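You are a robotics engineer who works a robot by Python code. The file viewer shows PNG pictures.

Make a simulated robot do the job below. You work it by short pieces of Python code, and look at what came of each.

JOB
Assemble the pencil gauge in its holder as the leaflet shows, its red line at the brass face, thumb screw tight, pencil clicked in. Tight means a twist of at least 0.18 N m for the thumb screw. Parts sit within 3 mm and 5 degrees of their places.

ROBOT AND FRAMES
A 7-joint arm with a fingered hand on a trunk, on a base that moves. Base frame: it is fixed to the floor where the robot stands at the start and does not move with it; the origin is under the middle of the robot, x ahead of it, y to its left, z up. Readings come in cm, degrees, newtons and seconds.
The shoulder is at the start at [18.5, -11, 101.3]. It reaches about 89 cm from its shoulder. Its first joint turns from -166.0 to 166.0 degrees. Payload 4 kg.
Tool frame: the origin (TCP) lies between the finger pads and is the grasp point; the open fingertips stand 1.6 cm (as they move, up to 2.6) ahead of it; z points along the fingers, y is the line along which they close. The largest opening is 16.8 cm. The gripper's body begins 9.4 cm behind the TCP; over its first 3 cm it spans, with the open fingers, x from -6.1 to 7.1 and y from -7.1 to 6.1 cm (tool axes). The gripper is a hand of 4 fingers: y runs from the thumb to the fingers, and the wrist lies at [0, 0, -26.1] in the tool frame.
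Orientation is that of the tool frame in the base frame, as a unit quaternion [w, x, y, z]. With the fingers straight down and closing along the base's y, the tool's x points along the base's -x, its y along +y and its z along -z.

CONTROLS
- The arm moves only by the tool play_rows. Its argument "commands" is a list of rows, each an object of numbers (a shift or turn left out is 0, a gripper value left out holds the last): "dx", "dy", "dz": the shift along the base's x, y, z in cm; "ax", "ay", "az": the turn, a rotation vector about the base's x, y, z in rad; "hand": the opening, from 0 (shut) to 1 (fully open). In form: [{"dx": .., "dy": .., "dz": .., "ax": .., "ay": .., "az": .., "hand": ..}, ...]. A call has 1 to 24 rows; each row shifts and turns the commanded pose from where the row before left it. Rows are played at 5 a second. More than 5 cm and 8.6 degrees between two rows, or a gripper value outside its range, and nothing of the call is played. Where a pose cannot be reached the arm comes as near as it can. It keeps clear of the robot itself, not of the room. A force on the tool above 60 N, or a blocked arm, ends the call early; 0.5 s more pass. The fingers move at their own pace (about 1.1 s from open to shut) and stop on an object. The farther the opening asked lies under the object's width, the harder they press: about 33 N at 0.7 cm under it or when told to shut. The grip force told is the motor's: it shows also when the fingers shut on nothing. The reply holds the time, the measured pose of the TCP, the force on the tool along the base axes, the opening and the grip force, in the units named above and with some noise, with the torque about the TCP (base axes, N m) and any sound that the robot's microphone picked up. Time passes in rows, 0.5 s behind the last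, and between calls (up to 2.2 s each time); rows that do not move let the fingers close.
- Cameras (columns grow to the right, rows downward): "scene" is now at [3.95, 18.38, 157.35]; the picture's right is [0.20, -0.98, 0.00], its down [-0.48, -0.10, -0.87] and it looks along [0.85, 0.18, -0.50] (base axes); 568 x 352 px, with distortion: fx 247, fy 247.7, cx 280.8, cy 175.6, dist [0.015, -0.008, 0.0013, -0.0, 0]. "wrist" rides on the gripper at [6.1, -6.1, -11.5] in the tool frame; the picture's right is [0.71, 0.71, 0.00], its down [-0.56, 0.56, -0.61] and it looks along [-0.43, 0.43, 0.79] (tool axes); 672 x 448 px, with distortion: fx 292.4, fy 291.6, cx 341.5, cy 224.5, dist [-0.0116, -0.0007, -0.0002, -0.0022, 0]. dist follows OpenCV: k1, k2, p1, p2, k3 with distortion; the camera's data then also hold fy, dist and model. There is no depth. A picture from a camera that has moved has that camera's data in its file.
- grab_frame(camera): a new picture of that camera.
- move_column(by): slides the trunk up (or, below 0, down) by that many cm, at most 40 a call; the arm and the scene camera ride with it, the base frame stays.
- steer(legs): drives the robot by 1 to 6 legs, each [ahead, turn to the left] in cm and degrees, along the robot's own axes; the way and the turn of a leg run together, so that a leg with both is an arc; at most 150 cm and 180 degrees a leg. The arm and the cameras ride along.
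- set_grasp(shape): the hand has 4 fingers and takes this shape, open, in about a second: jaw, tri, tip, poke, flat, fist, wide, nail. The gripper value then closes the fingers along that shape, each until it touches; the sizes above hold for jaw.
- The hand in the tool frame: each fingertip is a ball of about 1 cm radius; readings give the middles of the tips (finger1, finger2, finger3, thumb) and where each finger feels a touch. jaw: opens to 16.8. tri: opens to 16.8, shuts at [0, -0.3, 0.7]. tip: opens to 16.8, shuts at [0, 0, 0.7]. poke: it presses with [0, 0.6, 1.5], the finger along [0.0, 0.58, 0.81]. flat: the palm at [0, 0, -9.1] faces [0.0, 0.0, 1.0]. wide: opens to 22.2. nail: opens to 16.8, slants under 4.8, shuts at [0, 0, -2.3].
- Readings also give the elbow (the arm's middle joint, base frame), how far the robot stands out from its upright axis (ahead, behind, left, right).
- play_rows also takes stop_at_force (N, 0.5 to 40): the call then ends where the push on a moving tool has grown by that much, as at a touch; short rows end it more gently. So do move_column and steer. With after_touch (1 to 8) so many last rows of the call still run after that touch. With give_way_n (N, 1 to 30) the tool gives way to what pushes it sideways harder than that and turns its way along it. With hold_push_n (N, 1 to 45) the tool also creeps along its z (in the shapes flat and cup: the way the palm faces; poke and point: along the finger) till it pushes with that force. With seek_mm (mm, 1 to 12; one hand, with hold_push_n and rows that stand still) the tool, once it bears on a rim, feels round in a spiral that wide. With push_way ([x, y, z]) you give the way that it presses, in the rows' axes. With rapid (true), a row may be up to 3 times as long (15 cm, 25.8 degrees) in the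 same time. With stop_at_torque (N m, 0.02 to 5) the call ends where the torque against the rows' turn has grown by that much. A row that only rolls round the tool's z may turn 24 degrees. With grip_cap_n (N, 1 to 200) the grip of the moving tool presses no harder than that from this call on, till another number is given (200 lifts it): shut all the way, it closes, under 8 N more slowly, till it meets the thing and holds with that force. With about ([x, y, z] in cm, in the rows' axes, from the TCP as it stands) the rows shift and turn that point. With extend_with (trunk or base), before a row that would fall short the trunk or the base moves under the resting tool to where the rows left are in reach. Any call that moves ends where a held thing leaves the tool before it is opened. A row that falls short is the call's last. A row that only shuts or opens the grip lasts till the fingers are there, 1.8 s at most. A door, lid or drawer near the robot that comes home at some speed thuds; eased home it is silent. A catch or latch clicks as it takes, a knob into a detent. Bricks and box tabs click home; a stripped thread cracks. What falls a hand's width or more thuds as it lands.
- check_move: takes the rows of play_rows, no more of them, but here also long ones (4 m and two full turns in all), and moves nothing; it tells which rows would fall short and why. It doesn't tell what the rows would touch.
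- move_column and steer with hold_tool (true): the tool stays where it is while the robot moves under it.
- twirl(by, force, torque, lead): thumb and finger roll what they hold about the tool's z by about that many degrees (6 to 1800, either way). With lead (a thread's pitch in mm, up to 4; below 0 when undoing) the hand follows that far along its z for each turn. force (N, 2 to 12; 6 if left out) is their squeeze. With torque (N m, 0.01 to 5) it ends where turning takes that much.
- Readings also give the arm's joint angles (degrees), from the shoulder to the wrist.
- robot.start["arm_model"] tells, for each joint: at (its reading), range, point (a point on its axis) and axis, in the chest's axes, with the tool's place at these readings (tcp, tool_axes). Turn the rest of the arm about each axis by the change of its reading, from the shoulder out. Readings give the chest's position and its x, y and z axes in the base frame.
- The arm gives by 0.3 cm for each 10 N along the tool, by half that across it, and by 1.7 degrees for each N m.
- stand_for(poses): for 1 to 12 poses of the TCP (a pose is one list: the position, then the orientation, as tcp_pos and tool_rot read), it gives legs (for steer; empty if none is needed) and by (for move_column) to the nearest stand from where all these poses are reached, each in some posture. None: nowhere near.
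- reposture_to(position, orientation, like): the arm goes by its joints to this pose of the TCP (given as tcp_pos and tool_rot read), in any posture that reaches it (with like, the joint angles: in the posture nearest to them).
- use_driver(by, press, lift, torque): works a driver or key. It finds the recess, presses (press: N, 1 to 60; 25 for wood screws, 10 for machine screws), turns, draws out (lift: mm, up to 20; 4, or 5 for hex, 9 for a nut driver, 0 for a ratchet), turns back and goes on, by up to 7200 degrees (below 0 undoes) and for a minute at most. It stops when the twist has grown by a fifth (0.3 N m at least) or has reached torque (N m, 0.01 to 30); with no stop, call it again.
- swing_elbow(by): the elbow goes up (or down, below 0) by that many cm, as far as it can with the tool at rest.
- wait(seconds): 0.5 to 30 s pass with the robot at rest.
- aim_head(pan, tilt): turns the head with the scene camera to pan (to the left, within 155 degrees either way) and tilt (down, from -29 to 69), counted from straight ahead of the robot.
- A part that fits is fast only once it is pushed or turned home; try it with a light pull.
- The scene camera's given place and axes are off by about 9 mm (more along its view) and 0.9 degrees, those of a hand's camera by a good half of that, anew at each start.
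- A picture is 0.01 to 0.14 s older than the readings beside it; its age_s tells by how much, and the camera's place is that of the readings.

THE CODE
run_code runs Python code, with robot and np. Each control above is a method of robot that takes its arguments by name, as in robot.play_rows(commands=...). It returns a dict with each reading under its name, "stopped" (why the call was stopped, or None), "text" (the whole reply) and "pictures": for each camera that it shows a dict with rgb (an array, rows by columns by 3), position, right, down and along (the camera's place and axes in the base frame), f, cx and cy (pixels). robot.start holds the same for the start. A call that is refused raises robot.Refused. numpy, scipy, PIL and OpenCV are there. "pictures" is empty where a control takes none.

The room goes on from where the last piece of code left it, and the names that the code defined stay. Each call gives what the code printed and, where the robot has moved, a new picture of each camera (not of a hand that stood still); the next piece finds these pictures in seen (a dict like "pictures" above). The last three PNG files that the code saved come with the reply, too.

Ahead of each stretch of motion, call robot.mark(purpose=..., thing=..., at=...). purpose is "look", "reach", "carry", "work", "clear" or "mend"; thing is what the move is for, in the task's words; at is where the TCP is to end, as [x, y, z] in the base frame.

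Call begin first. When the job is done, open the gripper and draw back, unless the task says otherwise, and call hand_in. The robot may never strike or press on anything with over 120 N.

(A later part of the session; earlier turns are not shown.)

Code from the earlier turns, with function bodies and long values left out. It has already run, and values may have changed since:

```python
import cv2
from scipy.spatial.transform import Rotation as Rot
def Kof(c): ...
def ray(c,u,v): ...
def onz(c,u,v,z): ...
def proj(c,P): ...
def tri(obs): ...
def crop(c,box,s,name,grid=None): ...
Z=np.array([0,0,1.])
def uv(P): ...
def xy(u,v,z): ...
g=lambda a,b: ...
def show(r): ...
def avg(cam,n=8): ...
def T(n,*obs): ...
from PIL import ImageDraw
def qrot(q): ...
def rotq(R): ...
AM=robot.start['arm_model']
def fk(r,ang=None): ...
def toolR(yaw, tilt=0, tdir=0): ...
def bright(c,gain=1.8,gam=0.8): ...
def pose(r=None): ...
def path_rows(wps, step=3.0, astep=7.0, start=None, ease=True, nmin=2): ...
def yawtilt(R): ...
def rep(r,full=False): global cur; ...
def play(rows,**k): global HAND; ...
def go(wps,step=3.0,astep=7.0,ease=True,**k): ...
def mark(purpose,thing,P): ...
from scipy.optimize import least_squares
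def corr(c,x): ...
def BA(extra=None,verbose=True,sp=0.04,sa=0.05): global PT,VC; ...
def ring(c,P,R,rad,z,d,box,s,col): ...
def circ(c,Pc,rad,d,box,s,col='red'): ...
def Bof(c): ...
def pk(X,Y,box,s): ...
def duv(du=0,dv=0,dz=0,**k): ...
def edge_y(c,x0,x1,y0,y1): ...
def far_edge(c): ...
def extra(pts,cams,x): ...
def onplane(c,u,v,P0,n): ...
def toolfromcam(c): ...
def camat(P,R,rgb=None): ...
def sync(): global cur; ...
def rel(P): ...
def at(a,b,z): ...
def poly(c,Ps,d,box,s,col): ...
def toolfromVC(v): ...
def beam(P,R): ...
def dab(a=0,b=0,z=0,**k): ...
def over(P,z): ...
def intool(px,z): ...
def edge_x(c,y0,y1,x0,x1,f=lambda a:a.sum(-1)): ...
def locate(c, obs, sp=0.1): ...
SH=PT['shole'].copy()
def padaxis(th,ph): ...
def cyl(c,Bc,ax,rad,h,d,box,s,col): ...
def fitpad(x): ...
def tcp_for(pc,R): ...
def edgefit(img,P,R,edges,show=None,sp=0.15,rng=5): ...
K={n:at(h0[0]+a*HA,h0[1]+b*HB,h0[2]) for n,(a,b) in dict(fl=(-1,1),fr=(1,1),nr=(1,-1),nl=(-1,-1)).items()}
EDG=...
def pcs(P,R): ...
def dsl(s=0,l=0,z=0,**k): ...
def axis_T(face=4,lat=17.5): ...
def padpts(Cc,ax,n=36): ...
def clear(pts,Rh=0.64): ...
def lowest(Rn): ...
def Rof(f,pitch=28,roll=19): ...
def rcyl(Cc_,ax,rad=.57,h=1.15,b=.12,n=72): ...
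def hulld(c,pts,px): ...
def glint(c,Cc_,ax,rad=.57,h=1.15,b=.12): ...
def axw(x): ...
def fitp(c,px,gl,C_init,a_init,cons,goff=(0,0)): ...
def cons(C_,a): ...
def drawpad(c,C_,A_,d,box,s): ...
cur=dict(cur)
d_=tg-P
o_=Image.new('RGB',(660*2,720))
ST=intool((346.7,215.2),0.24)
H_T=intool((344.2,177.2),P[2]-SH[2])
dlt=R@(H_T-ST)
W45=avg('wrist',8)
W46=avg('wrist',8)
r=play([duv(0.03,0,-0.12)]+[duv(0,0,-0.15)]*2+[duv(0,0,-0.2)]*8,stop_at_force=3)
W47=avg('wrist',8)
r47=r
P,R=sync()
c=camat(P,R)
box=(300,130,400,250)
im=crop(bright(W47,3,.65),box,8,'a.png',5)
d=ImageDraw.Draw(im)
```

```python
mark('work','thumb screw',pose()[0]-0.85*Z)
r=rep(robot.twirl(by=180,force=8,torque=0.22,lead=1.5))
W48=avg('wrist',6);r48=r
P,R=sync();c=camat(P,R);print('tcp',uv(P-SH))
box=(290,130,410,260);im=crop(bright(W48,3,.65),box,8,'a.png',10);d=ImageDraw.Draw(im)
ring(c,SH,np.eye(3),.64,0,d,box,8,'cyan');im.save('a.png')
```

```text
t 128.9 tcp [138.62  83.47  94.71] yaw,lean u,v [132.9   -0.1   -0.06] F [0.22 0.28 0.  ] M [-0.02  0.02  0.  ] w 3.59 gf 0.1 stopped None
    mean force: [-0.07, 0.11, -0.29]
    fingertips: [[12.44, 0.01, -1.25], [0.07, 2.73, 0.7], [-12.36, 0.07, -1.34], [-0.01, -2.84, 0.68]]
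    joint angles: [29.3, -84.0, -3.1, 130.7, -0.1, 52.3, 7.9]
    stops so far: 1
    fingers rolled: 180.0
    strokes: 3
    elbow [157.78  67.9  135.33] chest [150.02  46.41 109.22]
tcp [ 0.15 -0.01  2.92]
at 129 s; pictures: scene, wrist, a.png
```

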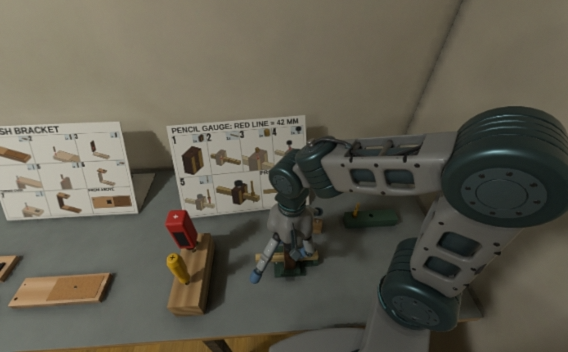

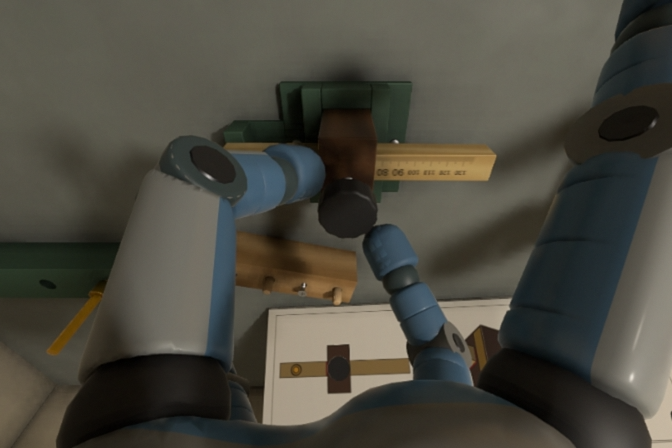

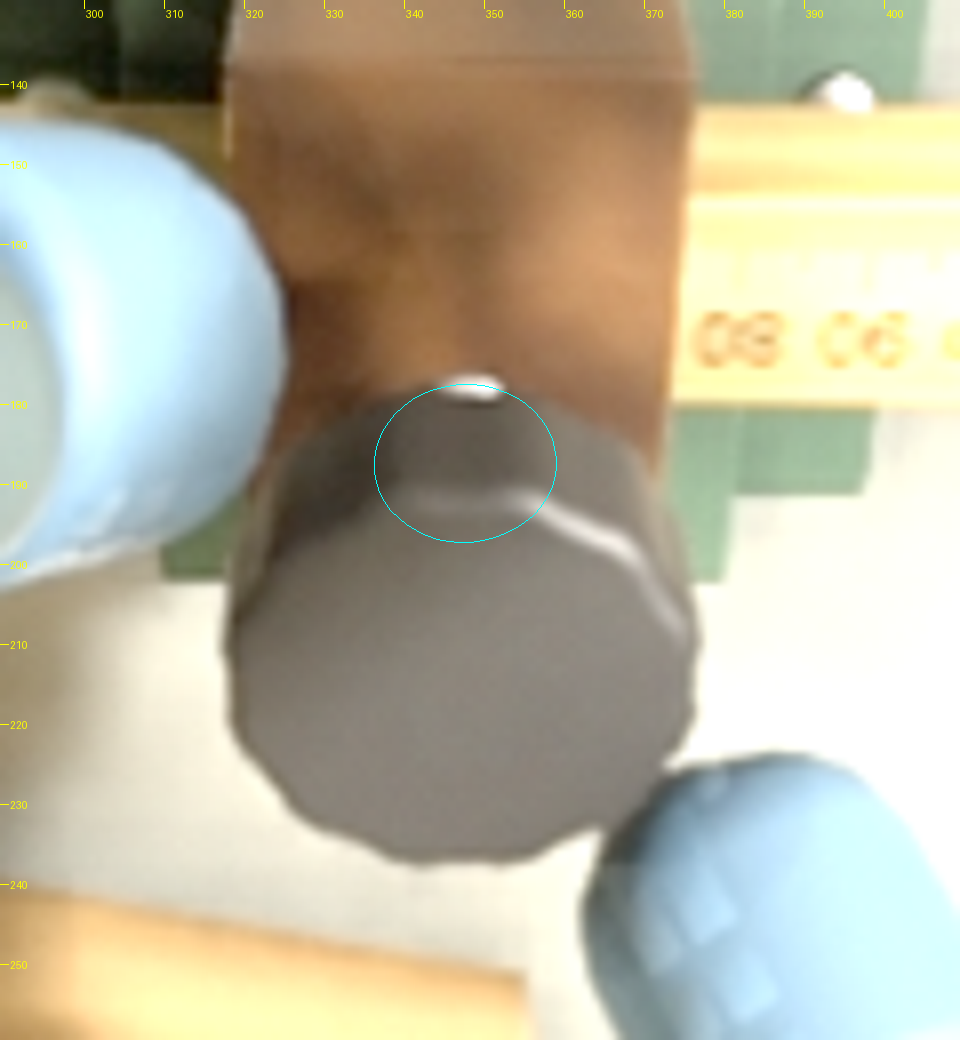

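```python
def track(Wa,Pa,Ra,Wb,Pb,Rb_,feats):
    ca=camat(Pa,Ra);X=np.array([onz(ca,u_,v_,z) for u_,v_,z in feats])
    g8=lambda W:np.clip(255*(np.array(W['rgb'],float).mean(2)/160)**.7,0,255).astype(np.uint8)
    p0=np.array([[f[0],f[1]] for f in feats],np.float32)[:,None]
    p1=(proj(camat(Pb,Rb_),X)).astype(np.float32)[:,None]
    p1,st,er_=cv2.calcOpticalFlowPyrLK(g8(Wa),g8(Wb),p0,p1,winSize=(15,15),maxLevel=1,flags=cv2.OPTFLOW_USE_INITIAL_FLOW)
    cam=lambda x:camat(Pb+x[:3],Rot.from_rotvec(np.radians(x[3:])).as_matrix()@Rb_)
    s=least_squares(lambda x:np.concatenate([((proj(cam(x),X)-p1[:,0])/.2).ravel(),x[:3]/.3,x[3:]/.15]),np.zeros(6),loss='cauchy',f_scale=2)
    print('res',np.round(s.fun[:2*len(X)]*.2,1))
    return Pb+s.x[:3],Rot.from_rotvec(np.radians(s.x[3:])).as_matrix()@Rb_
FE=[(494,153,89.25),(488,180,89.25),(410,84,85.5),(280,84,85.5),(394,142,85.8),(52,349,95.15),(47,283,88.6),(336,300,90.3),(302,290,89.8),(266,309,85.1),(397,191,85.5),(465,173,89.25),(398,173,89.25),(226,133,87.4)]
P47,R47=pose(r47);P47=(P47+toolfromcam(W47)[0])/2
P48,R48=track(W47,P47,R47,W48,P,R,FE);print(uv(P48-P47),yawtilt(R48)-yawtilt(R47))
h47=P47+R47@intool((346.7,215.3),0.24);print('head before',uv(h47-SH))
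o_,d_=ray(camat(P48,R48),347.3,213.3)
for drop in (0,0.075,0.15): print(drop,uv(o_+d_*(h47[2]-drop-o_[2])/d_[2]-h47))
```

```text
Traceback (most recent call last):
  File "code88", line 14, in <module>
    P48,R48=track(W47,P47,R47,W48,P,R,FE);print(uv(P48-P47),yawtilt(R48)-yawtilt(R47))
            ~~~~~^^^^^^^^^^^^^^^^^^^^^^^^
  File "code88", line 7, in track
    p1,st,er_=cv2.calcOpticalFlowPyrLK(g8(Wa),g8(Wb),p0,p1,winSize=(15,15),maxLevel=1,flags=cv2.OPTFLOW_USE_INITIAL_FLOW)
              ~~~~~~~~~~~~~~~~~~~~~~~~^^^^^^^^^^^^^^^^^^^^^^^^^^^^^^^^^^^^^^^^^^^^^^^^^^^^^^^^^^^^^^^^^^^^^^^^^^^^^^^^^^^
cv2.error: OpenCV(4.12.0) :-1: error: (-5:Bad argument) in function 'calcOpticalFlowPyrLK'
> Overload resolution failed:
>  - Layout of the output array nextPts is incompatible with cv::Mat
>  - Expected Ptr<cv::UMat> for argument 'nextPts'
at 129 s; pictures: none, as the robot has not moved
```

```python
def track(Wa,Pa,Ra,Wb,Pb,Rb_,feats):
    ca=camat(Pa,Ra);X=np.array([onz(ca,u_,v_,z) for u_,v_,z in feats])
    g8=lambda W:np.ascontiguousarray(np.clip(255*(np.array(W['rgb'],float).mean(2)/160)**.7,0,255).astype(np.uint8))
    p0=np.ascontiguousarray(np.array([[f[0],f[1]] for f in feats],np.float32).reshape(-1,1,2))
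    p1=np.ascontiguousarray(proj(camat(Pb,Rb_),X).astype(np.float32).reshape(-1,1,2)).copy()
    p1,st,er_=cv2.calcOpticalFlowPyrLK(g8(Wa),g8(Wb),p0,p1,winSize=(15,15),maxLevel=1,flags=cv2.OPTFLOW_USE_INITIAL_FLOW)
    cam=lambda x:camat(Pb+x[:3],Rot.from_rotvec(np.radians(x[3:])).as_matrix()@Rb_)
    s=least_squares(lambda x:np.concatenate([((proj(cam(x),X)-p1[:,0])/.2).ravel(),x[:3]/.3,x[3:]/.15]),np.zeros(6),loss='cauchy',f_scale=2)
    print('res',np.round(s.fun[:2*len(X)]*.2,1))
    return Pb+s.x[:3],Rot.from_rotvec(np.radians(s.x[3:])).as_matrix()@Rb_
P48,R48=track(W47,P47,R47,W48,P,R,FE);print(uv(P48-P47),yawtilt(R48)-yawtilt(R47))
h47=P47+R47@intool((346.7,215.3),0.24);print('head before',uv(h47-SH))
o_,d_=ray(camat(P48,R48),347.3,213.3)
for drop in (0,0.075,0.15): print(drop,uv(o_+d_*(h47[2]-drop-o_[2])/d_[2]-h47))
```

```text
res [ 0.1 -0.8 -0.1 -0.9  0.1  0.2 -0.1  0.3 -0.   0.3 -0.   0.2  0.2 -0.2
 -0.1 -0.1 -0.1  0.1 -0.1 -0.2 -0.1  0.4  0.4 -0.8  0.  -0.1 -0.  -0.1]
[ 0.02  0.08 -0.07] [-0.27 -0.02  0.09]
head before [0.02 0.02 2.89]
0 [-0.01 -0.09  0.  ]
0.075 [-0.01 -0.03 -0.08]
0.15 [-0.01  0.02 -0.15]
at 129 s; pictures: none, as the robot has not moved
```

```python
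r=play([duv(-0.03,-0.09,-0.08)])
r=rep(robot.twirl(by=1800,force=8,torque=0.25,lead=1.5))
W49=avg('wrist',6);r49=r
P,R=sync();c=camat(P,R);print('tcp',uv(P-SH))
box=(290,130,410,260);im=crop(bright(W49,3,.65),box,8,'a.png',10);d=ImageDraw.Draw(im)
ring(c,SH,np.eye(3),.64,0,d,box,8,'cyan');im.save('a.png')
```

```text
t 129.3 tcp [138.57  83.43  94.8 ] yaw,lean u,v [132.9   -0.1   -0.06] F [0.19 0.38 0.5 ] M [ 0.   -0.04  0.03] w 3.59 gf 0.0 stopped None
    fingertips: [[12.44, 0.01, -1.25], [0.07, 2.73, 0.7], [-12.36, 0.07, -1.34], [-0.01, -2.84, 0.68]]
    joint angles: [29.3, -84.1, -3.2, 130.9, -0.1, 52.3, 8.1]
    joints allow a turn about the tool's z of: [160.0, -180.0]
    stops so far: 1
    elbow [158.    67.51 135.47] chest [150.02  46.41 109.22]
t 193.7 tcp [138.44  83.52  94.29] yaw,lean u,v [-31.35   0.14  -0.18] F [0.38 0.13 0.3 ] M [ 0.02  0.03 -0.01] w 3.48 gf 0.1 stopped None
    mean force: [-0.09, -0.02, 0.01]
    fingertips: [[12.35, 0.03, -1.24], [-0.01, 2.54, 0.69], [-12.25, 0.02, -1.2], [0.01, -2.63, 0.61]]
    joint angles: [3.7, -52.2, -17.7, 145.7, 0.0, 52.1, 166.0]
    stops so far: 1
    fingers rolled: 703.0
    strokes: 8
    elbow [155.77  65.91 135.55] chest [150.02  46.42 109.22]
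tcp [-0.03  0.    2.53]
at 194 s; pictures: scene, wrist, a.png
```

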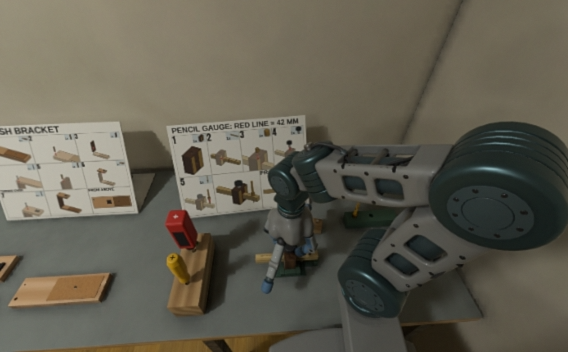

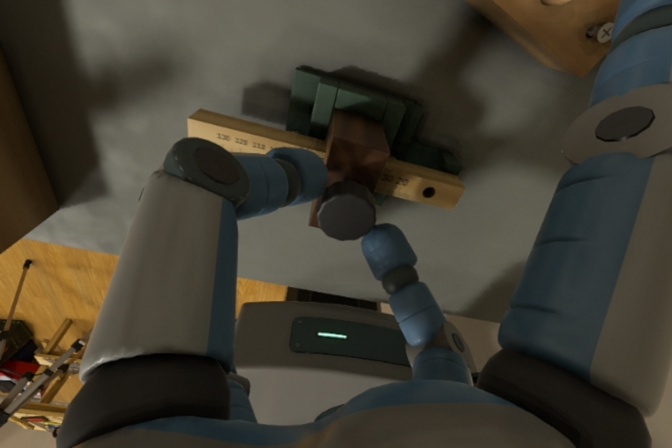

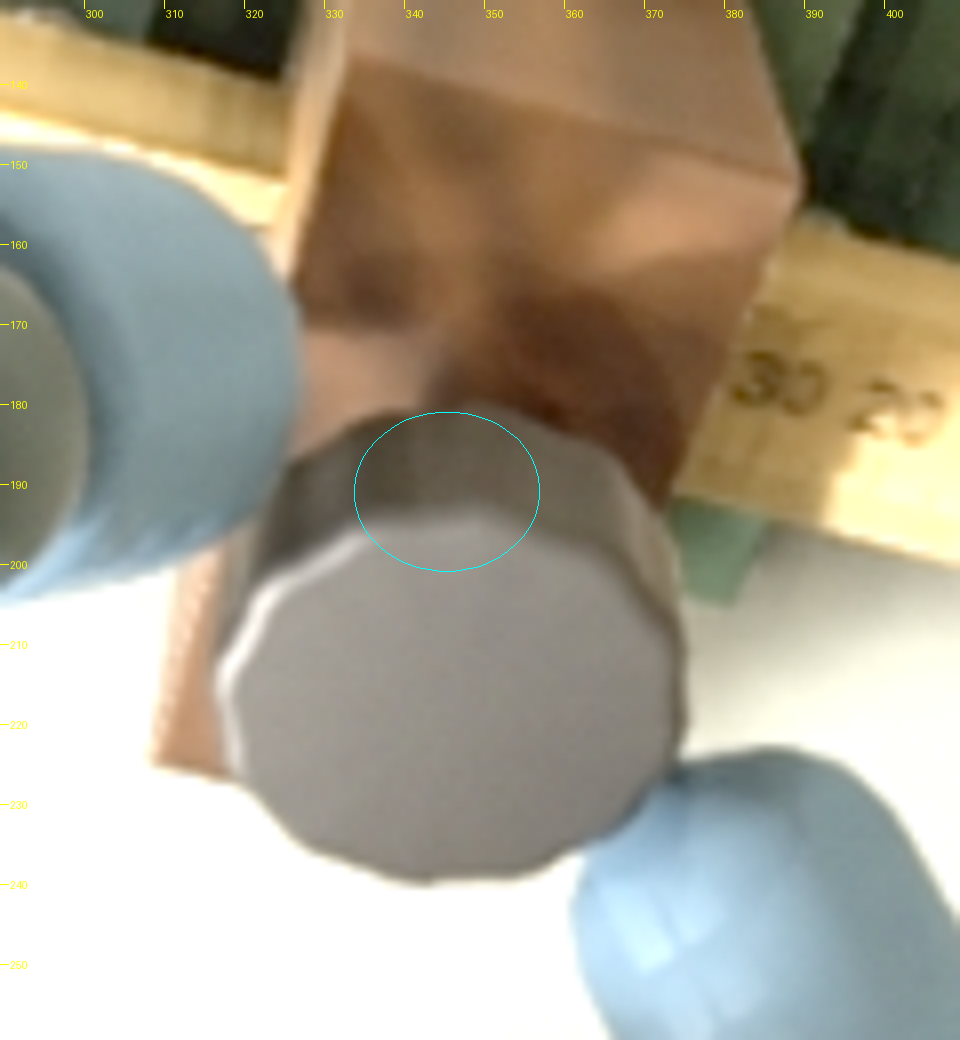

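```python
print(r49['text'])
print(np.array([uv(j) for j in fk(r49)]))
K2=[(K['fl'],K['fr']),(K['fr'],K['nr']),(K['nr'],K['nl']),(K['nl'],K['fl']),(K['fl'],K['fl']-4.6*Z),(K['fr'],K['fr']-4.6*Z)]
bm=lambda a,b,z:at(a,b,z)
BE=[(bm(-10.8,-.95,.95),bm(-10.8,.85,.95)),(bm(6.4,-.95,.95),bm(6.4,.85,.95))]
P,R=edgefit(W49,*pose(),K2+BE,((160,60,480,260),4,'a.png'),sp=0.08);print(uv(P-SH))
o_,d_=ray(camat(P,R),346.0,216.6)
for h in (2.1,2.2,2.3,2.4,2.5): print(h,uv(o_+d_*(SH[2]+h-o_[2])/d_[2]-SH))
```

```text
clock: 193.7
tcp_pos: [157.66, 35.83, 94.29]
tool_rot: [0.002, 0.939, 0.345, 0.0]
force: [0.4, 0.0, 0.3]
mean force: [-0.09, -0.02, 0.01]
moment: [0.03, 0.02, -0.01]
gripper_width: 3.48
grip_force: 0.1
shape: tip
fingertips: [[12.35, 0.03, -1.24], [-0.01, 2.54, 0.69], [-12.25, 0.02, -1.2], [0.01, -2.63, 0.61]]
joint angles: [3.7, -52.2, -17.7, 145.7, 0.0, 52.1, 166.0]
elbow: [168.59, 13.67, 135.55]
trunk travel left (down, up): [-57.6, 1.4]
robot x, y, heading: [157.1, -3.0, 67.7]
stands out: [48.5, 25.6, 26.7, 26.7]
chest position: [157.01, -3.03, 109.22]
chest axes: [[0.3787, 0.9255, 0.0], [-0.9255, 0.3787, -0.0001], [-0.0001, 0.0, 1.0]]
head pan, tilt: [0.1, 45.0]
stops so far: 1
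fingers rolled: 703.0
strokes: 8
[[150.44  52.41  93.25]
 [152.65  68.86 101.25]
 [152.65  68.86 109.23]
 [155.83  65.62 135.31]
 [142.59  79.08 125.12]
 [138.45  83.29 120.5 ]
 [138.45  83.27 113.5 ]
 [138.48  83.25  94.42]]
edgefit shift [-0.    0.02 -0.03] n 74 med|e| 0.21
[-0.03  0.03  2.5 ]
2.1 [ 0.04 -0.15  2.1 ]
2.2 [ 0.02 -0.08  2.2 ]
2.3 [ 0.   -0.01  2.3 ]
2.4 [-0.02  0.06  2.4 ]
2.5 [-0.04  0.13  2.5 ]
at 194 s; pictures: a.png
```

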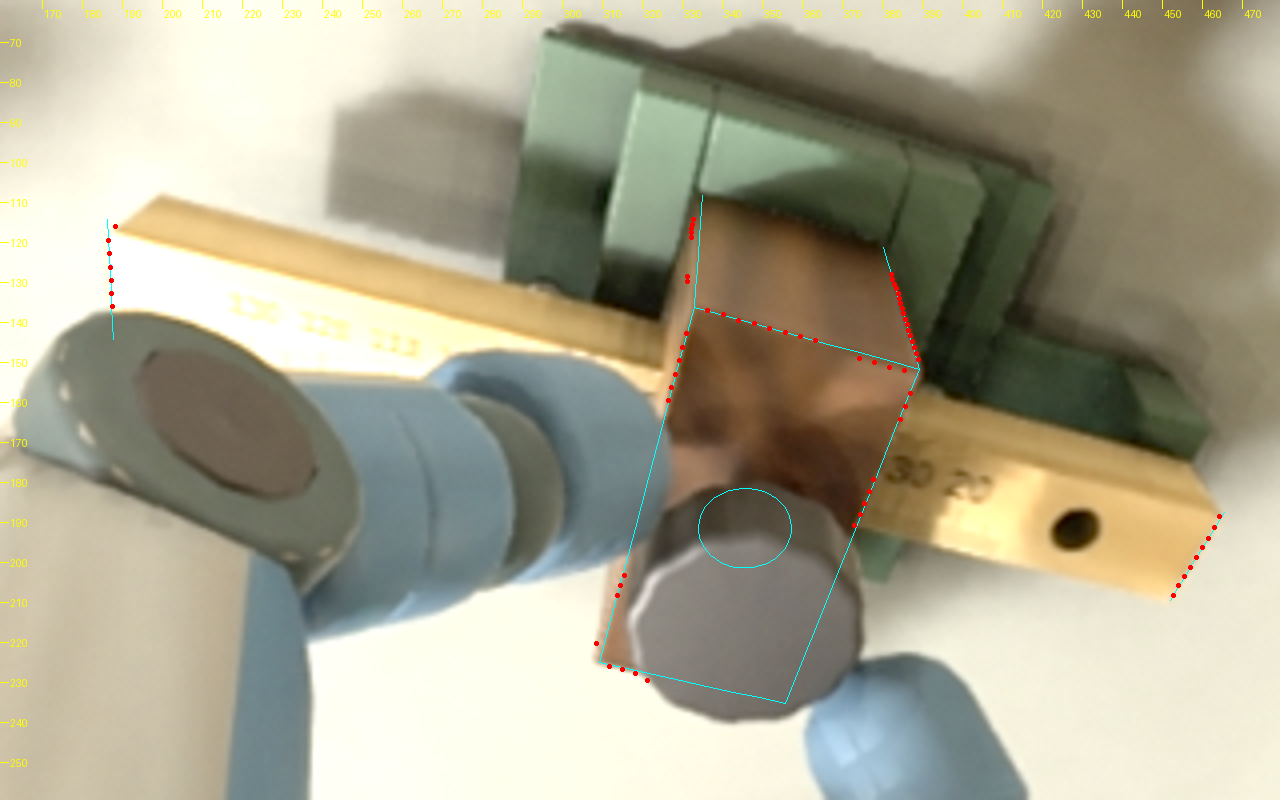

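```python
rows=[dict(az=float(np.radians(a)),hand=0.25) for a in (10,20,23,23,23,23,22,14,6)]
r=play(rows)
P,R=sync();print(uv(P-SH))
W50=avg('wrist',4);r50=r
P,R=edgefit(W50,P,R,EDG+BE,((200,60,520,260),4,'a.png'),sp=0.08);print(uv(P-SH))
```

```text
t 195.9 tcp [138.39  83.54  94.31] yaw,lean u,v [132.67  -0.1   -0.06] F [ 0.12 -0.7  -0.3 ] M [0.01 0.01 0.04] w 4.26 gf 0.2 stopped None
    fingertips: [[12.41, -0.06, -1.28], [0.04, 3.04, 0.56], [-12.36, -0.01, -1.29], [0.01, -2.99, 0.58]]
    joint angles: [21.8, -75.9, -6.9, 135.7, -0.2, 51.3, 7.6]
    joints allow a turn about the tool's z of: [170.0, -180.0]
    stops so far: 1
    elbow [157.23  67.77 135.61] chest [150.02  46.41 109.18]
[-0.02  0.05  2.58]
edgefit shift [-0.04 -0.09 -0.18] n 84 med|e| 0.35
[-0.07 -0.04  2.39]
at 196 s; pictures: scene, wrist, a.png
```

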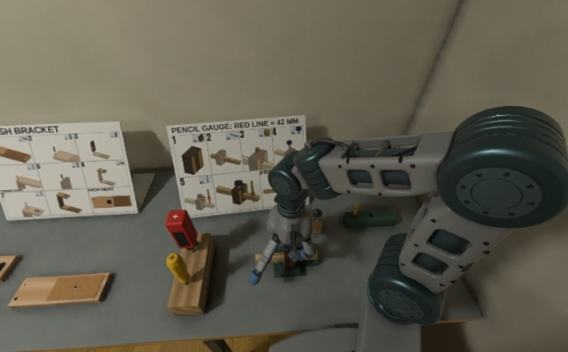

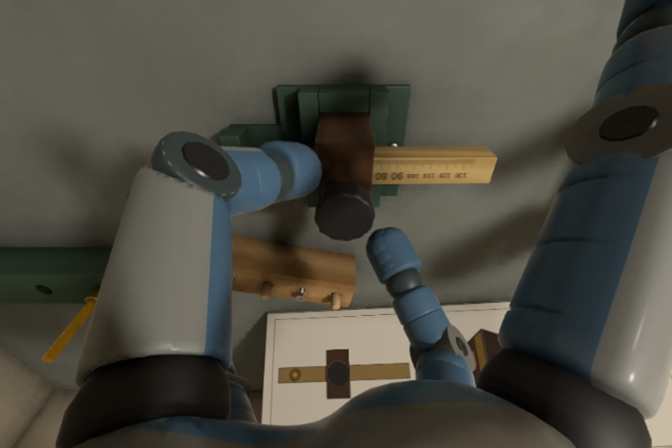

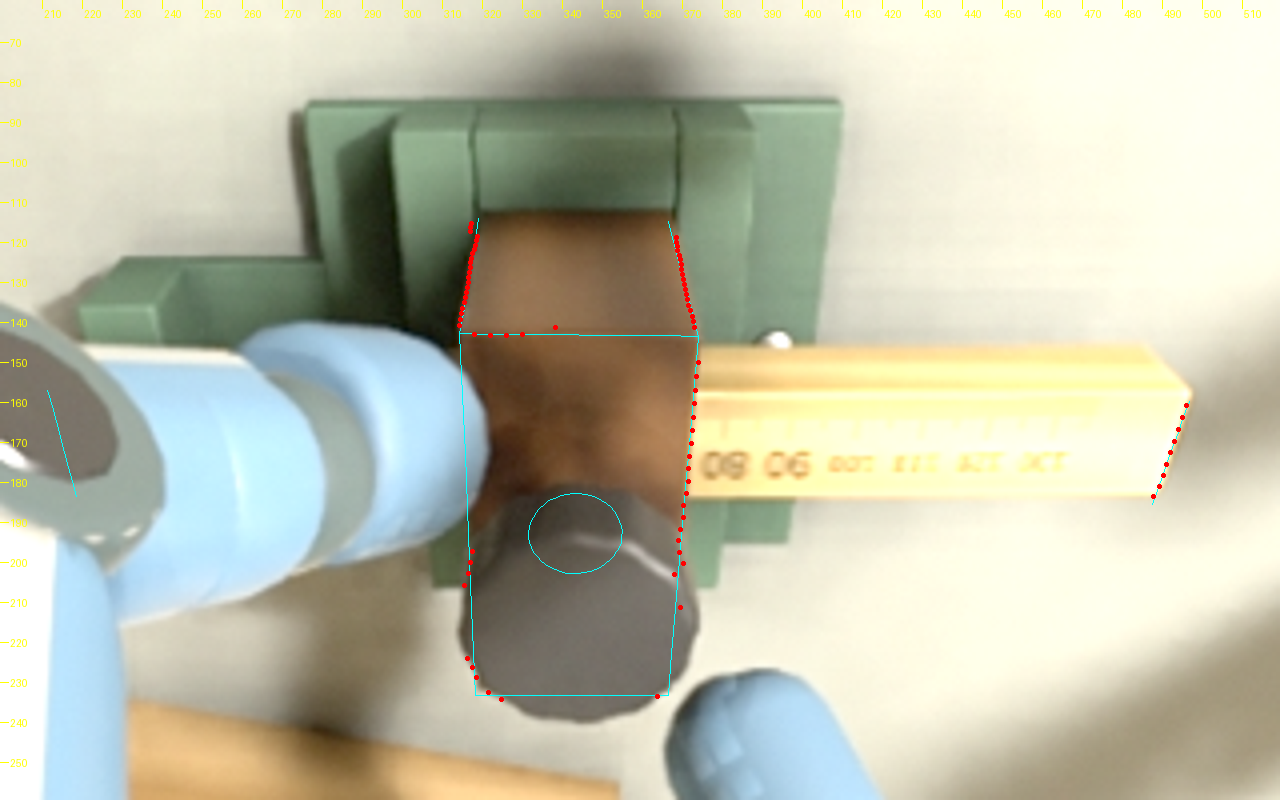

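```python
r=play([duv(0.09,0,0)])
r=rep(robot.twirl(by=720,force=8,torque=0.25,lead=1.5),full=True)
W51=avg('wrist',6);r51=r
P,R=sync();print(uv(P-SH))
```

```text
t 196.4 tcp [138.6   83.47  94.36] yaw,lean u,v [132.54   0.12  -0.2 ] F [-0.63 -0.31  0.2 ] M [-0.02 -0.02  0.  ] w 4.26 gf 0.1 stopped None
    fingertips: [[12.41, -0.06, -1.28], [0.04, 3.04, 0.56], [-12.36, -0.01, -1.29], [0.01, -2.99, 0.58]]
    joint angles: [21.9, -75.9, -7.0, 135.8, -0.2, 51.2, 7.7]
    joints allow a turn about the tool's z of: [170.0, -180.0]
    stops so far: 1
    elbow [157.18  67.93 135.87] chest [150.02  46.41 109.18]
t 258.5 tcp [138.53  83.74  94.31] yaw,lean u,v [-40.96  -0.25  -0.86] F [ 0.73 -0.6   0.5 ] M [0.03 0.06 0.  ] w 3.73 gf 0.1 stopped None
    clock: 258.5
    tcp_pos: [157.82, 36.01, 94.31]
    tool_rot: [0.005, 0.964, 0.265, -0.006]
    force: [0.5, -0.8, 0.5]
    mean force: [0.33, 0.02, -0.21]
    moment: [0.05, 0.05, 0.0]
    gripper_width: 3.73
    grip_force: 0.1
    shape: tip
    fingertips: [[12.33, -0.02, -1.17], [-0.06, 2.78, 0.73], [-12.36, -0.01, -1.29], [0.05, -2.86, 0.61]]
    joint angles: [1.2, -46.2, -17.8, 146.2, -1.2, 52.2, 172.9]
    elbow: [168.01, 13.81, 135.34]
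    trunk travel left (down, up): [-57.5, 1.5]
    robot x, y, heading: [157.1, -3.0, 67.7]
    stands out: [48.0, 25.6, 26.7, 26.7]
    chest position: [157.01, -3.03, 109.23]
    chest axes: [[0.3787, 0.9255, 0.0], [-0.9255, 0.3787, -0.0001], [-0.0001, 0.0, 1.0]]
    head pan, tilt: [0.1, 45.0]
    stops so far: 1
    fingers rolled: 531.0
    strokes: 8
    elbow [155.18  65.87 135.34] chest [150.02  46.42 109.23]
[0.08 0.28 2.46]
at 258 s; pictures: scene, wrist
```

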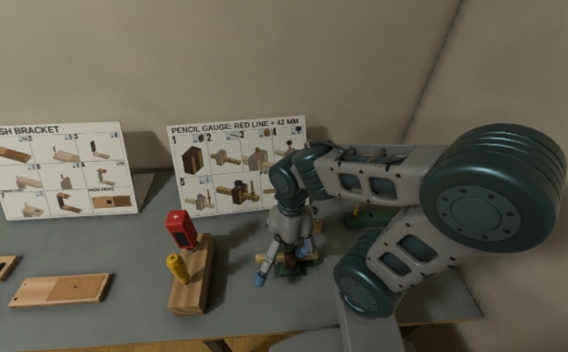

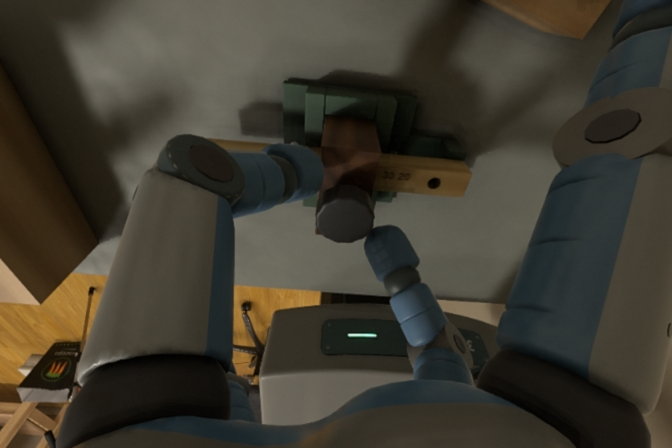

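```python
P,R=edgefit(W51,P,R,K2+BE,((200,60,520,260),4,'a.png'),sp=0.08);print(uv(P-SH))
crop(bright(W51,3,.65),(300,170,390,255),10,'b.png',5)
```

```text
edgefit shift [-0.04 -0.09 -0.51] n 86 med|e| 0.34
[0.04 0.19 1.95]
at 258 s; pictures: a.png, b.png
```

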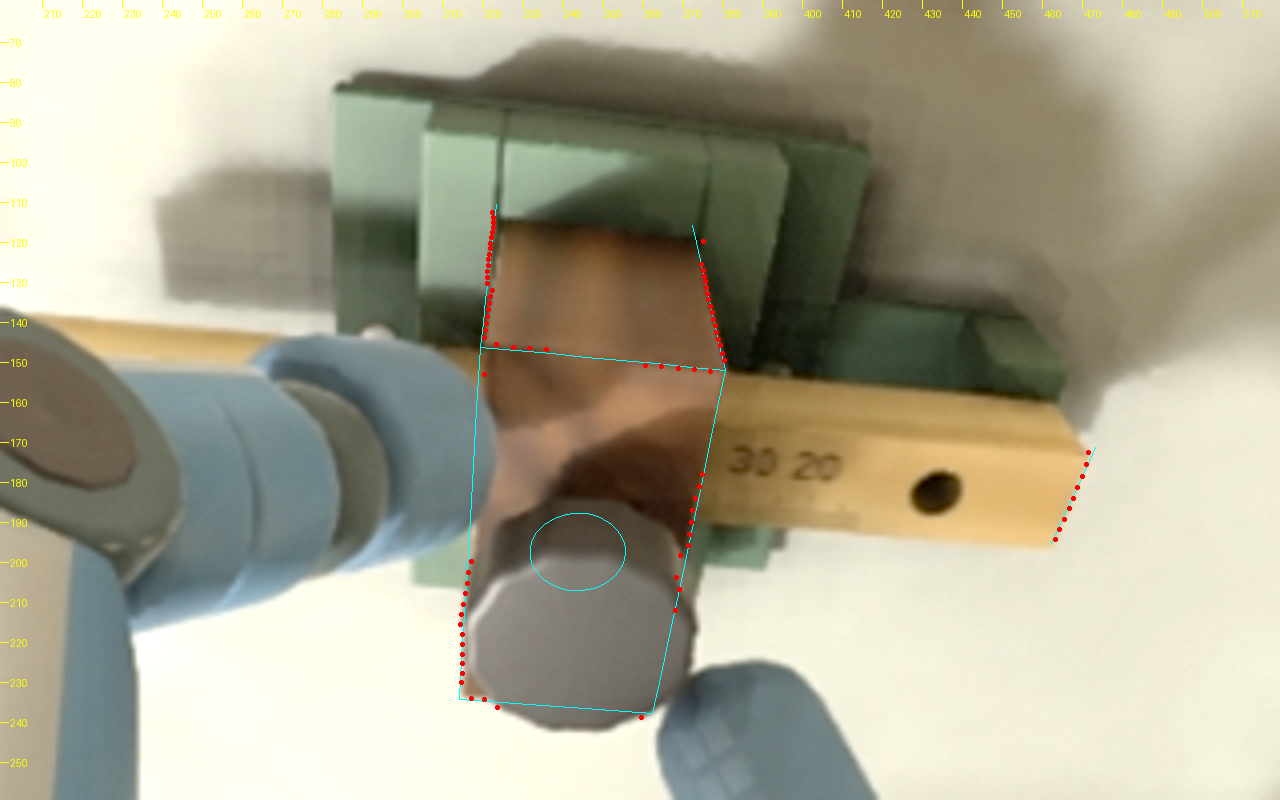

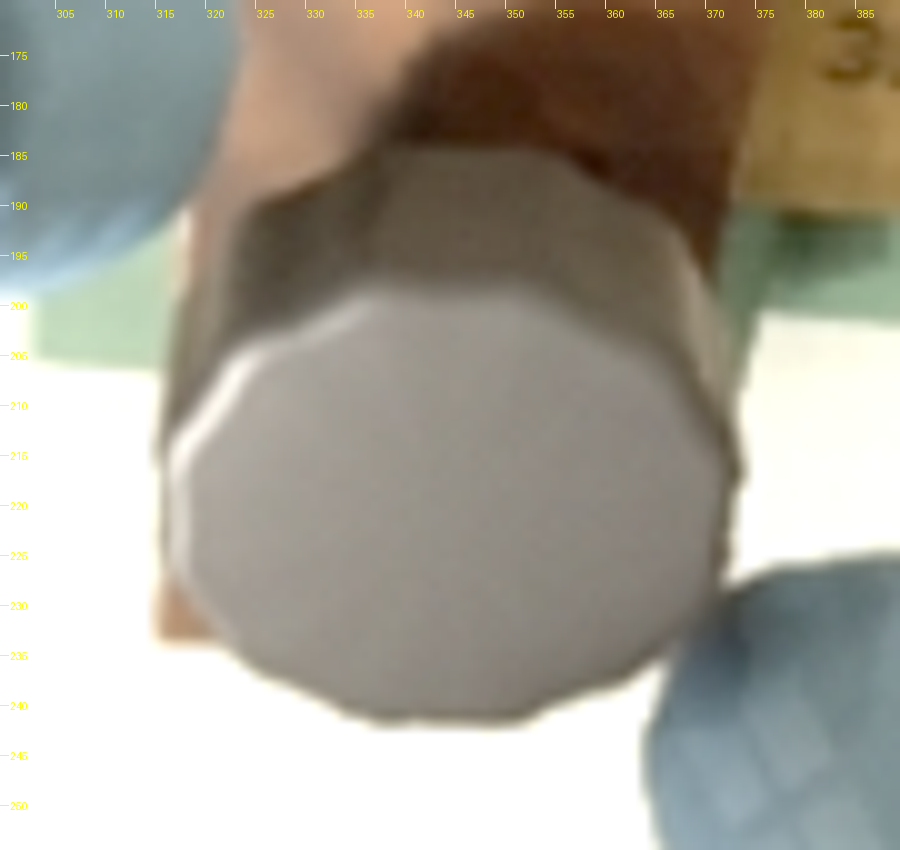

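```python
def headh(Wimg,rr,obs,hpx):
    P0,R0_=pose(rr);P0=(P0+toolfromcam(Wimg)[0])/2
    X=np.array([K[n] for n in obs]);px=np.array(list(obs.values()))
    cam=lambda x:camat(P0+x[:3],R0_)
    s=least_squares(lambda x:np.concatenate([((proj(cam(x),X)-px)/.5).ravel(),(proj(cam(x),SH+x[3]*Z)[0]-hpx)/.4,x[:3]/.06]),[0,0,0,2.2])
    print('tcp',uv(P0+s.x[:3]-SH),'head top %.2f'%s.x[3],np.round(s.fun,1))
    return P0+s.x[:3],R0_
headh(W47,r47,dict(nr=(316.8,139.2),nl=(375.3,139.6)),(346.7,215.3))
headh(W48,r48,dict(nr=(317.2,137.8),nl=(376.3,138.6)),(347.3,213.3))
headh(W49,r49,dict(fl=(333,136.2),fr=(389.6,152),nl=(308.3,225)),(346.0,216.6))
headh(W50,r50,dict(nr=(314.3,142.6),nl=(374,143.2)),(344.2,216.3))
P,R=headh(W51,r51,dict(fl=(320.3,146),fr=(381,152.3),nl=(315,233.7)),(344.2,220.0))
```

```text
tcp [ 0.05 -0.09  3.05] head top 2.68 [ 1.5 -0.3 -0.6 -0.7 -0.6  0.  -1.1 -1.7 -1.2]
tcp [0.09 0.01 2.9 ] head top 2.50 [ 1.1  1.  -0.7 -0.9  0.1 -0.  -0.8  0.7 -0.3]
tcp [-0.04  0.02  2.49] head top 2.32 [-0.5  0.3 -1.  -1.   1.3  0.6  0.3 -0.  -0.1  0.3 -0.5]
tcp [-0.05 -0.06  2.52] head top 2.26 [-0.   0.6 -0.9 -1.4  0.8 -0.  -1.  -1.7 -1. ]
tcp [0.03 0.33 2.37] head top 2.08 [ 1.2 -0.1 -2.6 -0.8  0.7  0.3  0.4 -0.  -0.4  1.1 -1.4]
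at 258 s; pictures: none, as the robot has not moved
```

```python
import inspect
Wn=avg('wrist',8); Sn=avg('scene',8)
crop(bright(Wn,1.3,.8),(0,0,672,448),1.8,'/tmp/w.png',grid=50)
crop(bright(Wn,1.5,.8),(260,150,440,330),5,'/tmp/w2.png',grid=20)
crop(Sn,(100,0,400,250),3.5,'/tmp/s.png',grid=20)
P,R=toolfromcam(Wn);print(uv(P-SH),yawtilt(R))
```

```text
[0.07 0.25 2.42] [-40.86  -0.33  -0.84]
at 258 s; pictures: w.png, w2.png, s.png
```

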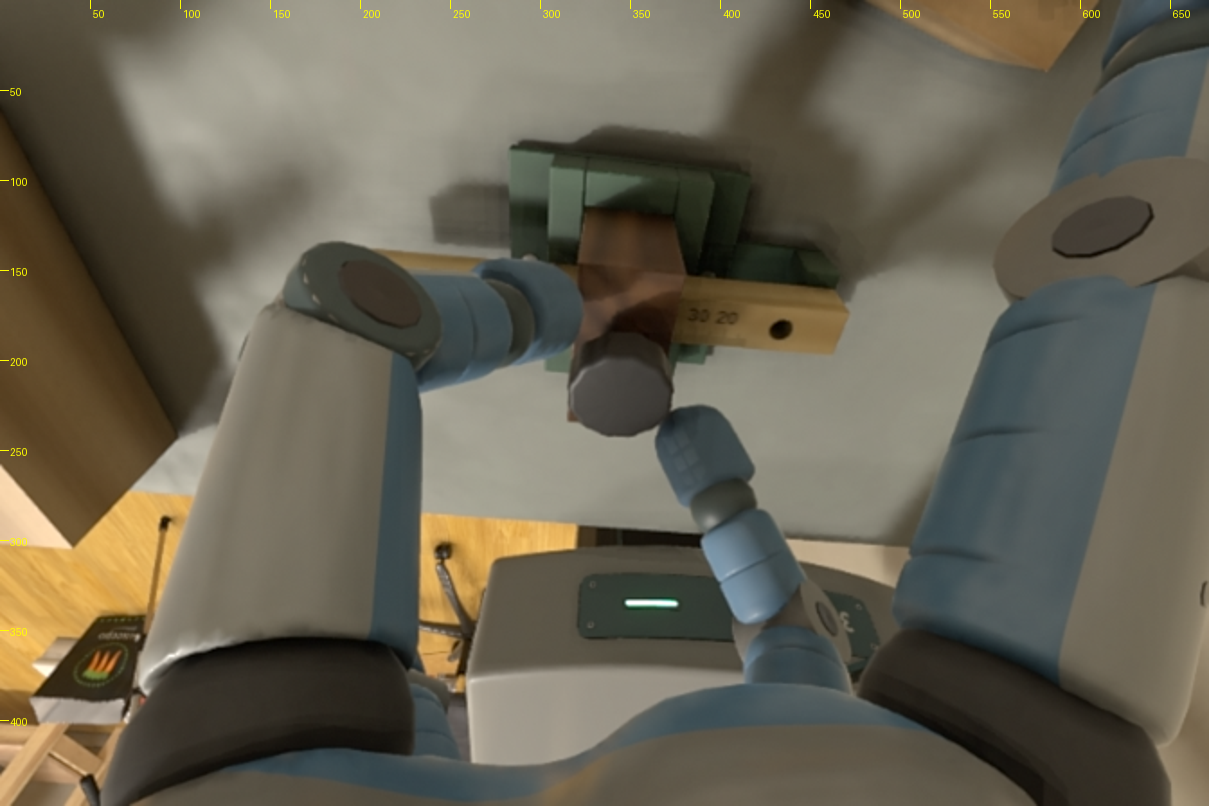

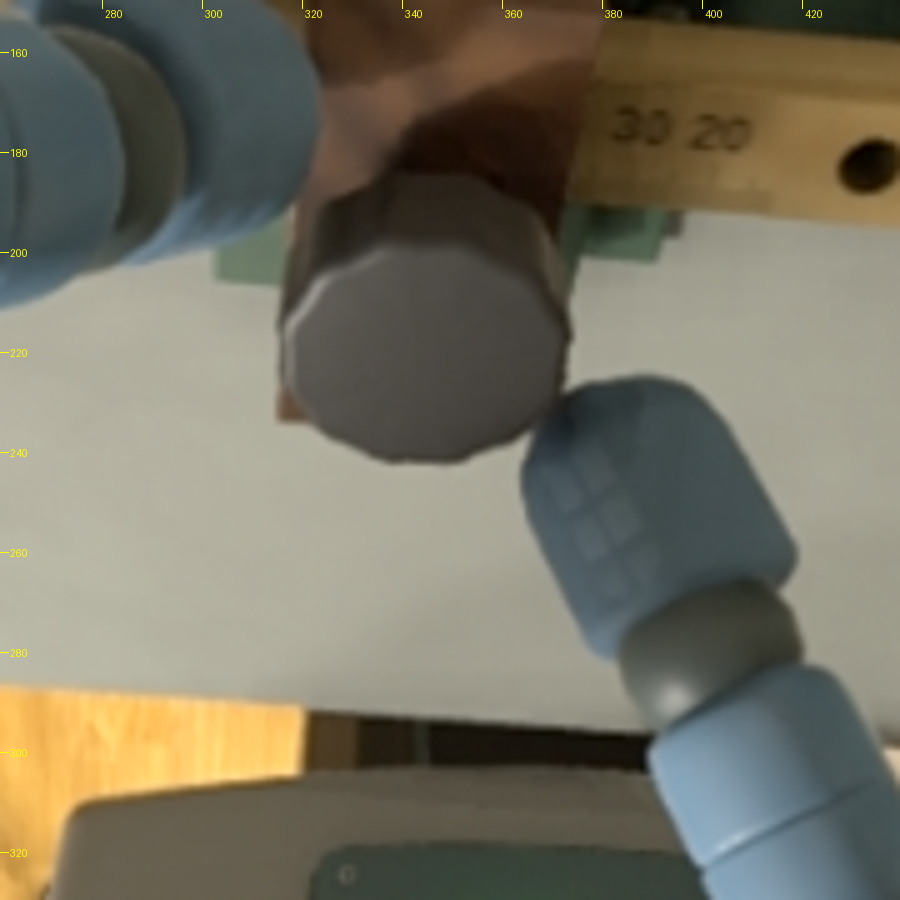

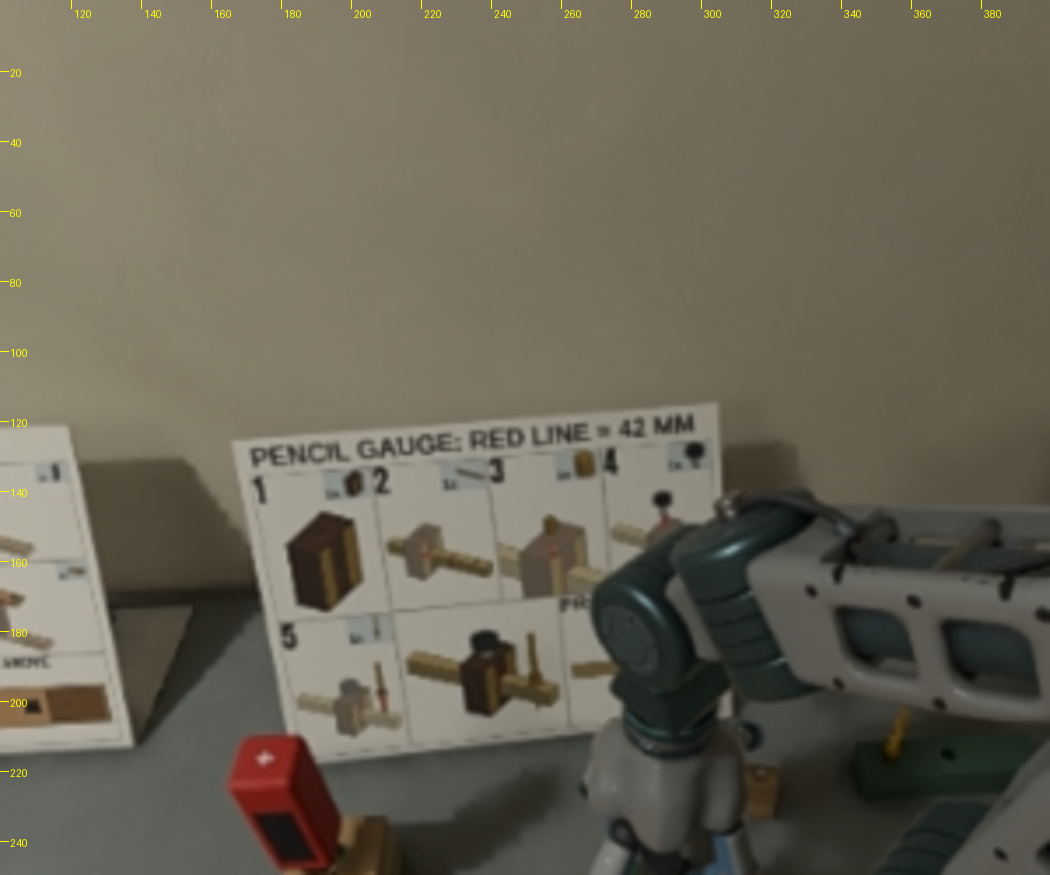

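```python
P,R=toolfromcam(Wn);P=(P+pose()[0])/2
for z in (0.2,0.3,0.4): 
    q=intool((344.3,219.3),z);print(z,q,uv(R@q),uv(P+R@q-SH))
print(AM['range'])
Rl=toolR(-41+16)
rows,h=path_rows([(SH+2.25*Z,Rl,0.27)],astep=8,ease=False);print(rows)
rr=rows+[dict(az=float(np.radians(23.5)))]*9
print(robot.check_move(commands=rr)['text'])
```

```text
0.2 [-0.19  0.11  0.2 ] [-0.04 -0.22 -0.2 ] [0.03 0.05 2.24]
0.3 [-0.24  0.16  0.3 ] [-0.03 -0.29 -0.3 ] [ 0.04 -0.02  2.14]
0.4 [-0.29  0.22  0.4 ] [-0.03 -0.37 -0.39] [ 0.05 -0.1   2.04]
[[-164.0, 164.0], [-135.0, 135.0], [-84.0, 118.0], [2.0, 147.0], [-84.0, 84.0], [-115.0, 115.0], [-172.0, 172.0]]
[{'dx': -0.079997454074487, 'dy': -0.12245822779695459, 'dz': -0.1035669233041574, 'ax': 0.0068721031860562295, 'ay': -0.0038530955587881715, 'az': 0.1388224864413798, 'hand': 0.26}, {'dx': -0.07999745407445857, 'dy': -0.12245822779694748, 'dz': -0.10356692330417161, 'ax': 0.006872103186056229, 'ay': -0.0038530955587881724, 'az': 0.1388224864413799, 'hand': 0.27}]
every row is in reach
fingertips at the last pose, as now bent (base frame): [[155.0, 23.5, 95.2], [154.9, 36.2, 93.3], [160.2, 47.7, 95.1], [160.4, 35.0, 93.4]]
at 258 s; pictures: scene, wrist
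```

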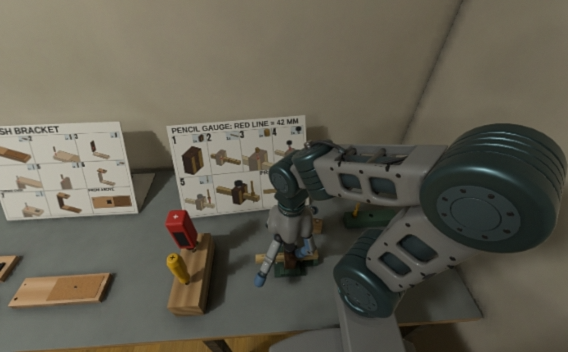

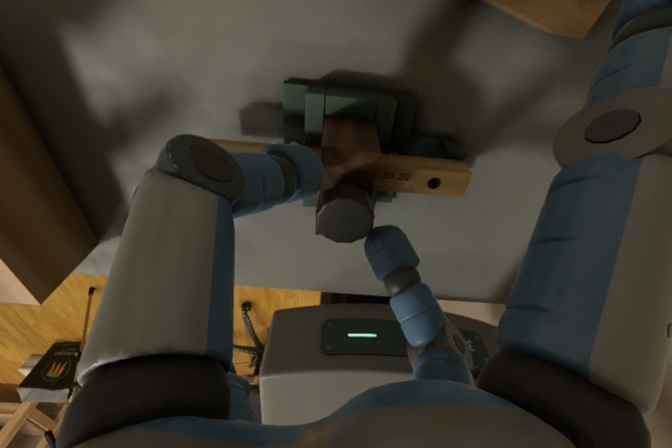

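```python
T=SH+2.2*Z
mark('work','thumb screw',T)
rows,h=path_rows([(T,Rl,0.28)],astep=8,ease=False)
r=play(rows+[dict(az=float(np.radians(23.5)))]*8+[dict(az=float(np.radians(12)))]+[dict(dz=0.0)])
Wn=avg('wrist',6)
crop(bright(Wn,1.5,.8),(240,110,460,330),4,'/tmp/w2.png',grid=20)
P,R=toolfromcam(Wn);print(uv(P-SH),yawtilt(R),uv(pose()[0]-SH))
```

```text
t 261.2 tcp [138.41  83.29  93.8 ] yaw,lean u,v [174.73  -0.12  -0.34] F [-0.19 -0.06  0.1 ] M [-0.01  0.01 -0.01] w 4.71 gf 0.0 stopped None
    fingertips: [[12.33, -0.02, -1.17], [0.03, 3.3, 0.78], [-12.36, -0.01, -1.29], [0.03, -3.27, 0.7]]
    joint angles: [25.2, -79.7, -4.3, 134.2, -0.4, 50.3, -33.9]
    joints allow a turn about the tool's z of: [210.0, -130.0]
    stops so far: 1
    elbow [157.14  67.81 135.62] chest [150.    46.44 109.22]
[ 0.2  -0.07  2.16] [174.68   0.05  -0.33] [-0.04 -0.14  1.99]
at 261 s; pictures: scene, wrist, w2.png
```

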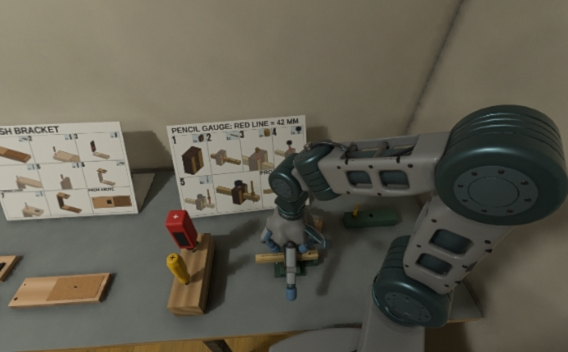

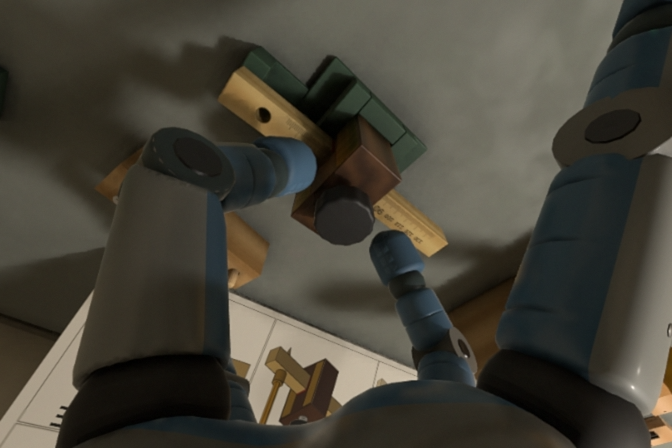

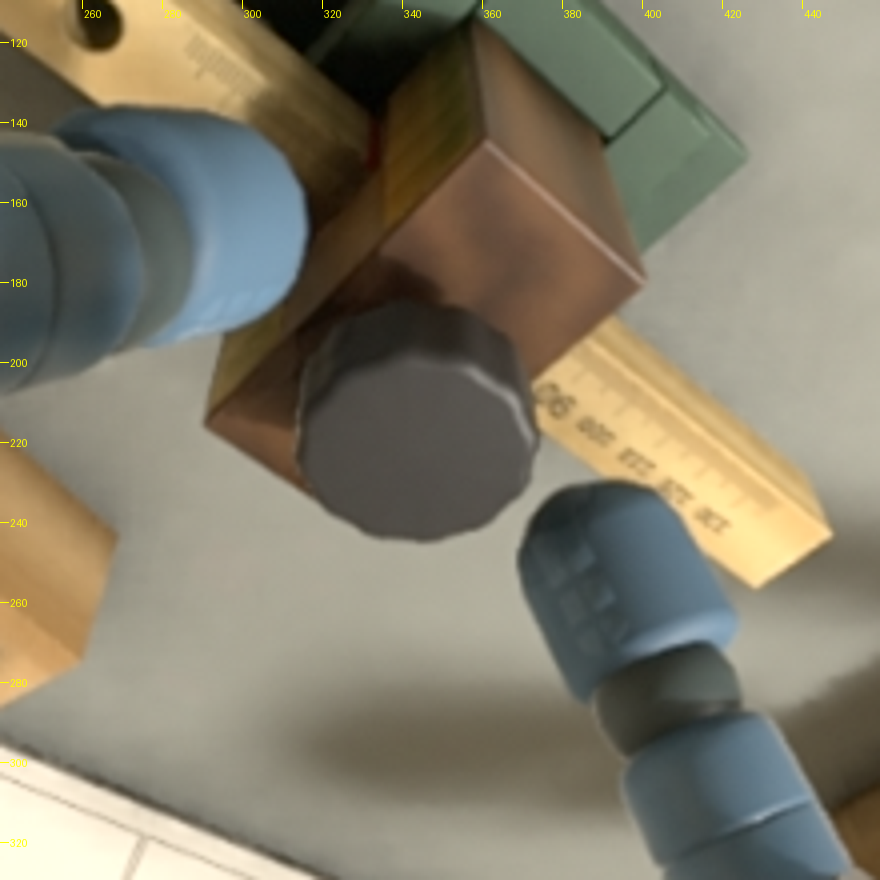

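```python
from PIL import ImageDraw
print(K.keys() if isinstance(K,dict) else K)
for z in (-0.1,0.0,0.1,0.2,0.3): 
    q=intool((343.6,221.7),z);print(z,q,uv(R@q))
for n,p in K.items(): print(n,uv(p-SH),proj(camat(P,R),p)[0])
print(robot.grab_frame(camera='wrist')['text'][:600])
```

```text
dict_keys(['fl', 'fr', 'nr', 'nl'])
-0.1 [-0.16  0.03 -0.1 ] [-0.01  0.16  0.1 ]
0.0 [-0.21  0.08  0.  ] [-0.06  0.22 -0.  ]
0.1 [-0.26  0.14  0.1 ] [-0.11  0.27 -0.1 ]
0.2 [-0.31  0.19  0.2 ] [-0.16  0.33 -0.2 ]
0.3 [-0.37  0.25  0.3 ] [-0.21  0.39 -0.3 ]
fl [-1.39  2.89  0.  ] [333.27 240.72]
fr [1.53 2.81 0.  ] [294.26 214.97]
nr [ 1.39 -2.89  0.  ] [364.27 142.9 ]
nl [-1.53 -2.81  0.  ] [404.34 178.6 ]
taken
at 261 s; pictures: none, as the robot has not moved
```

```python
Pn,Rn=headh(Wn,cur,{'fr':(290.8,215.8),'nr':(361.4,144.3),'nl':(401.0,179.5)},(343.3,221.3))
```

```text
tcp [ 0.07 -0.19  2.06] head top 2.05 [-0.2  0.6 -1.7 -0.9  0.1  0.2  1.8 -0.  -0.7 -1.3 -0.2]
at 261 s; pictures: none, as the robot has not moved
```

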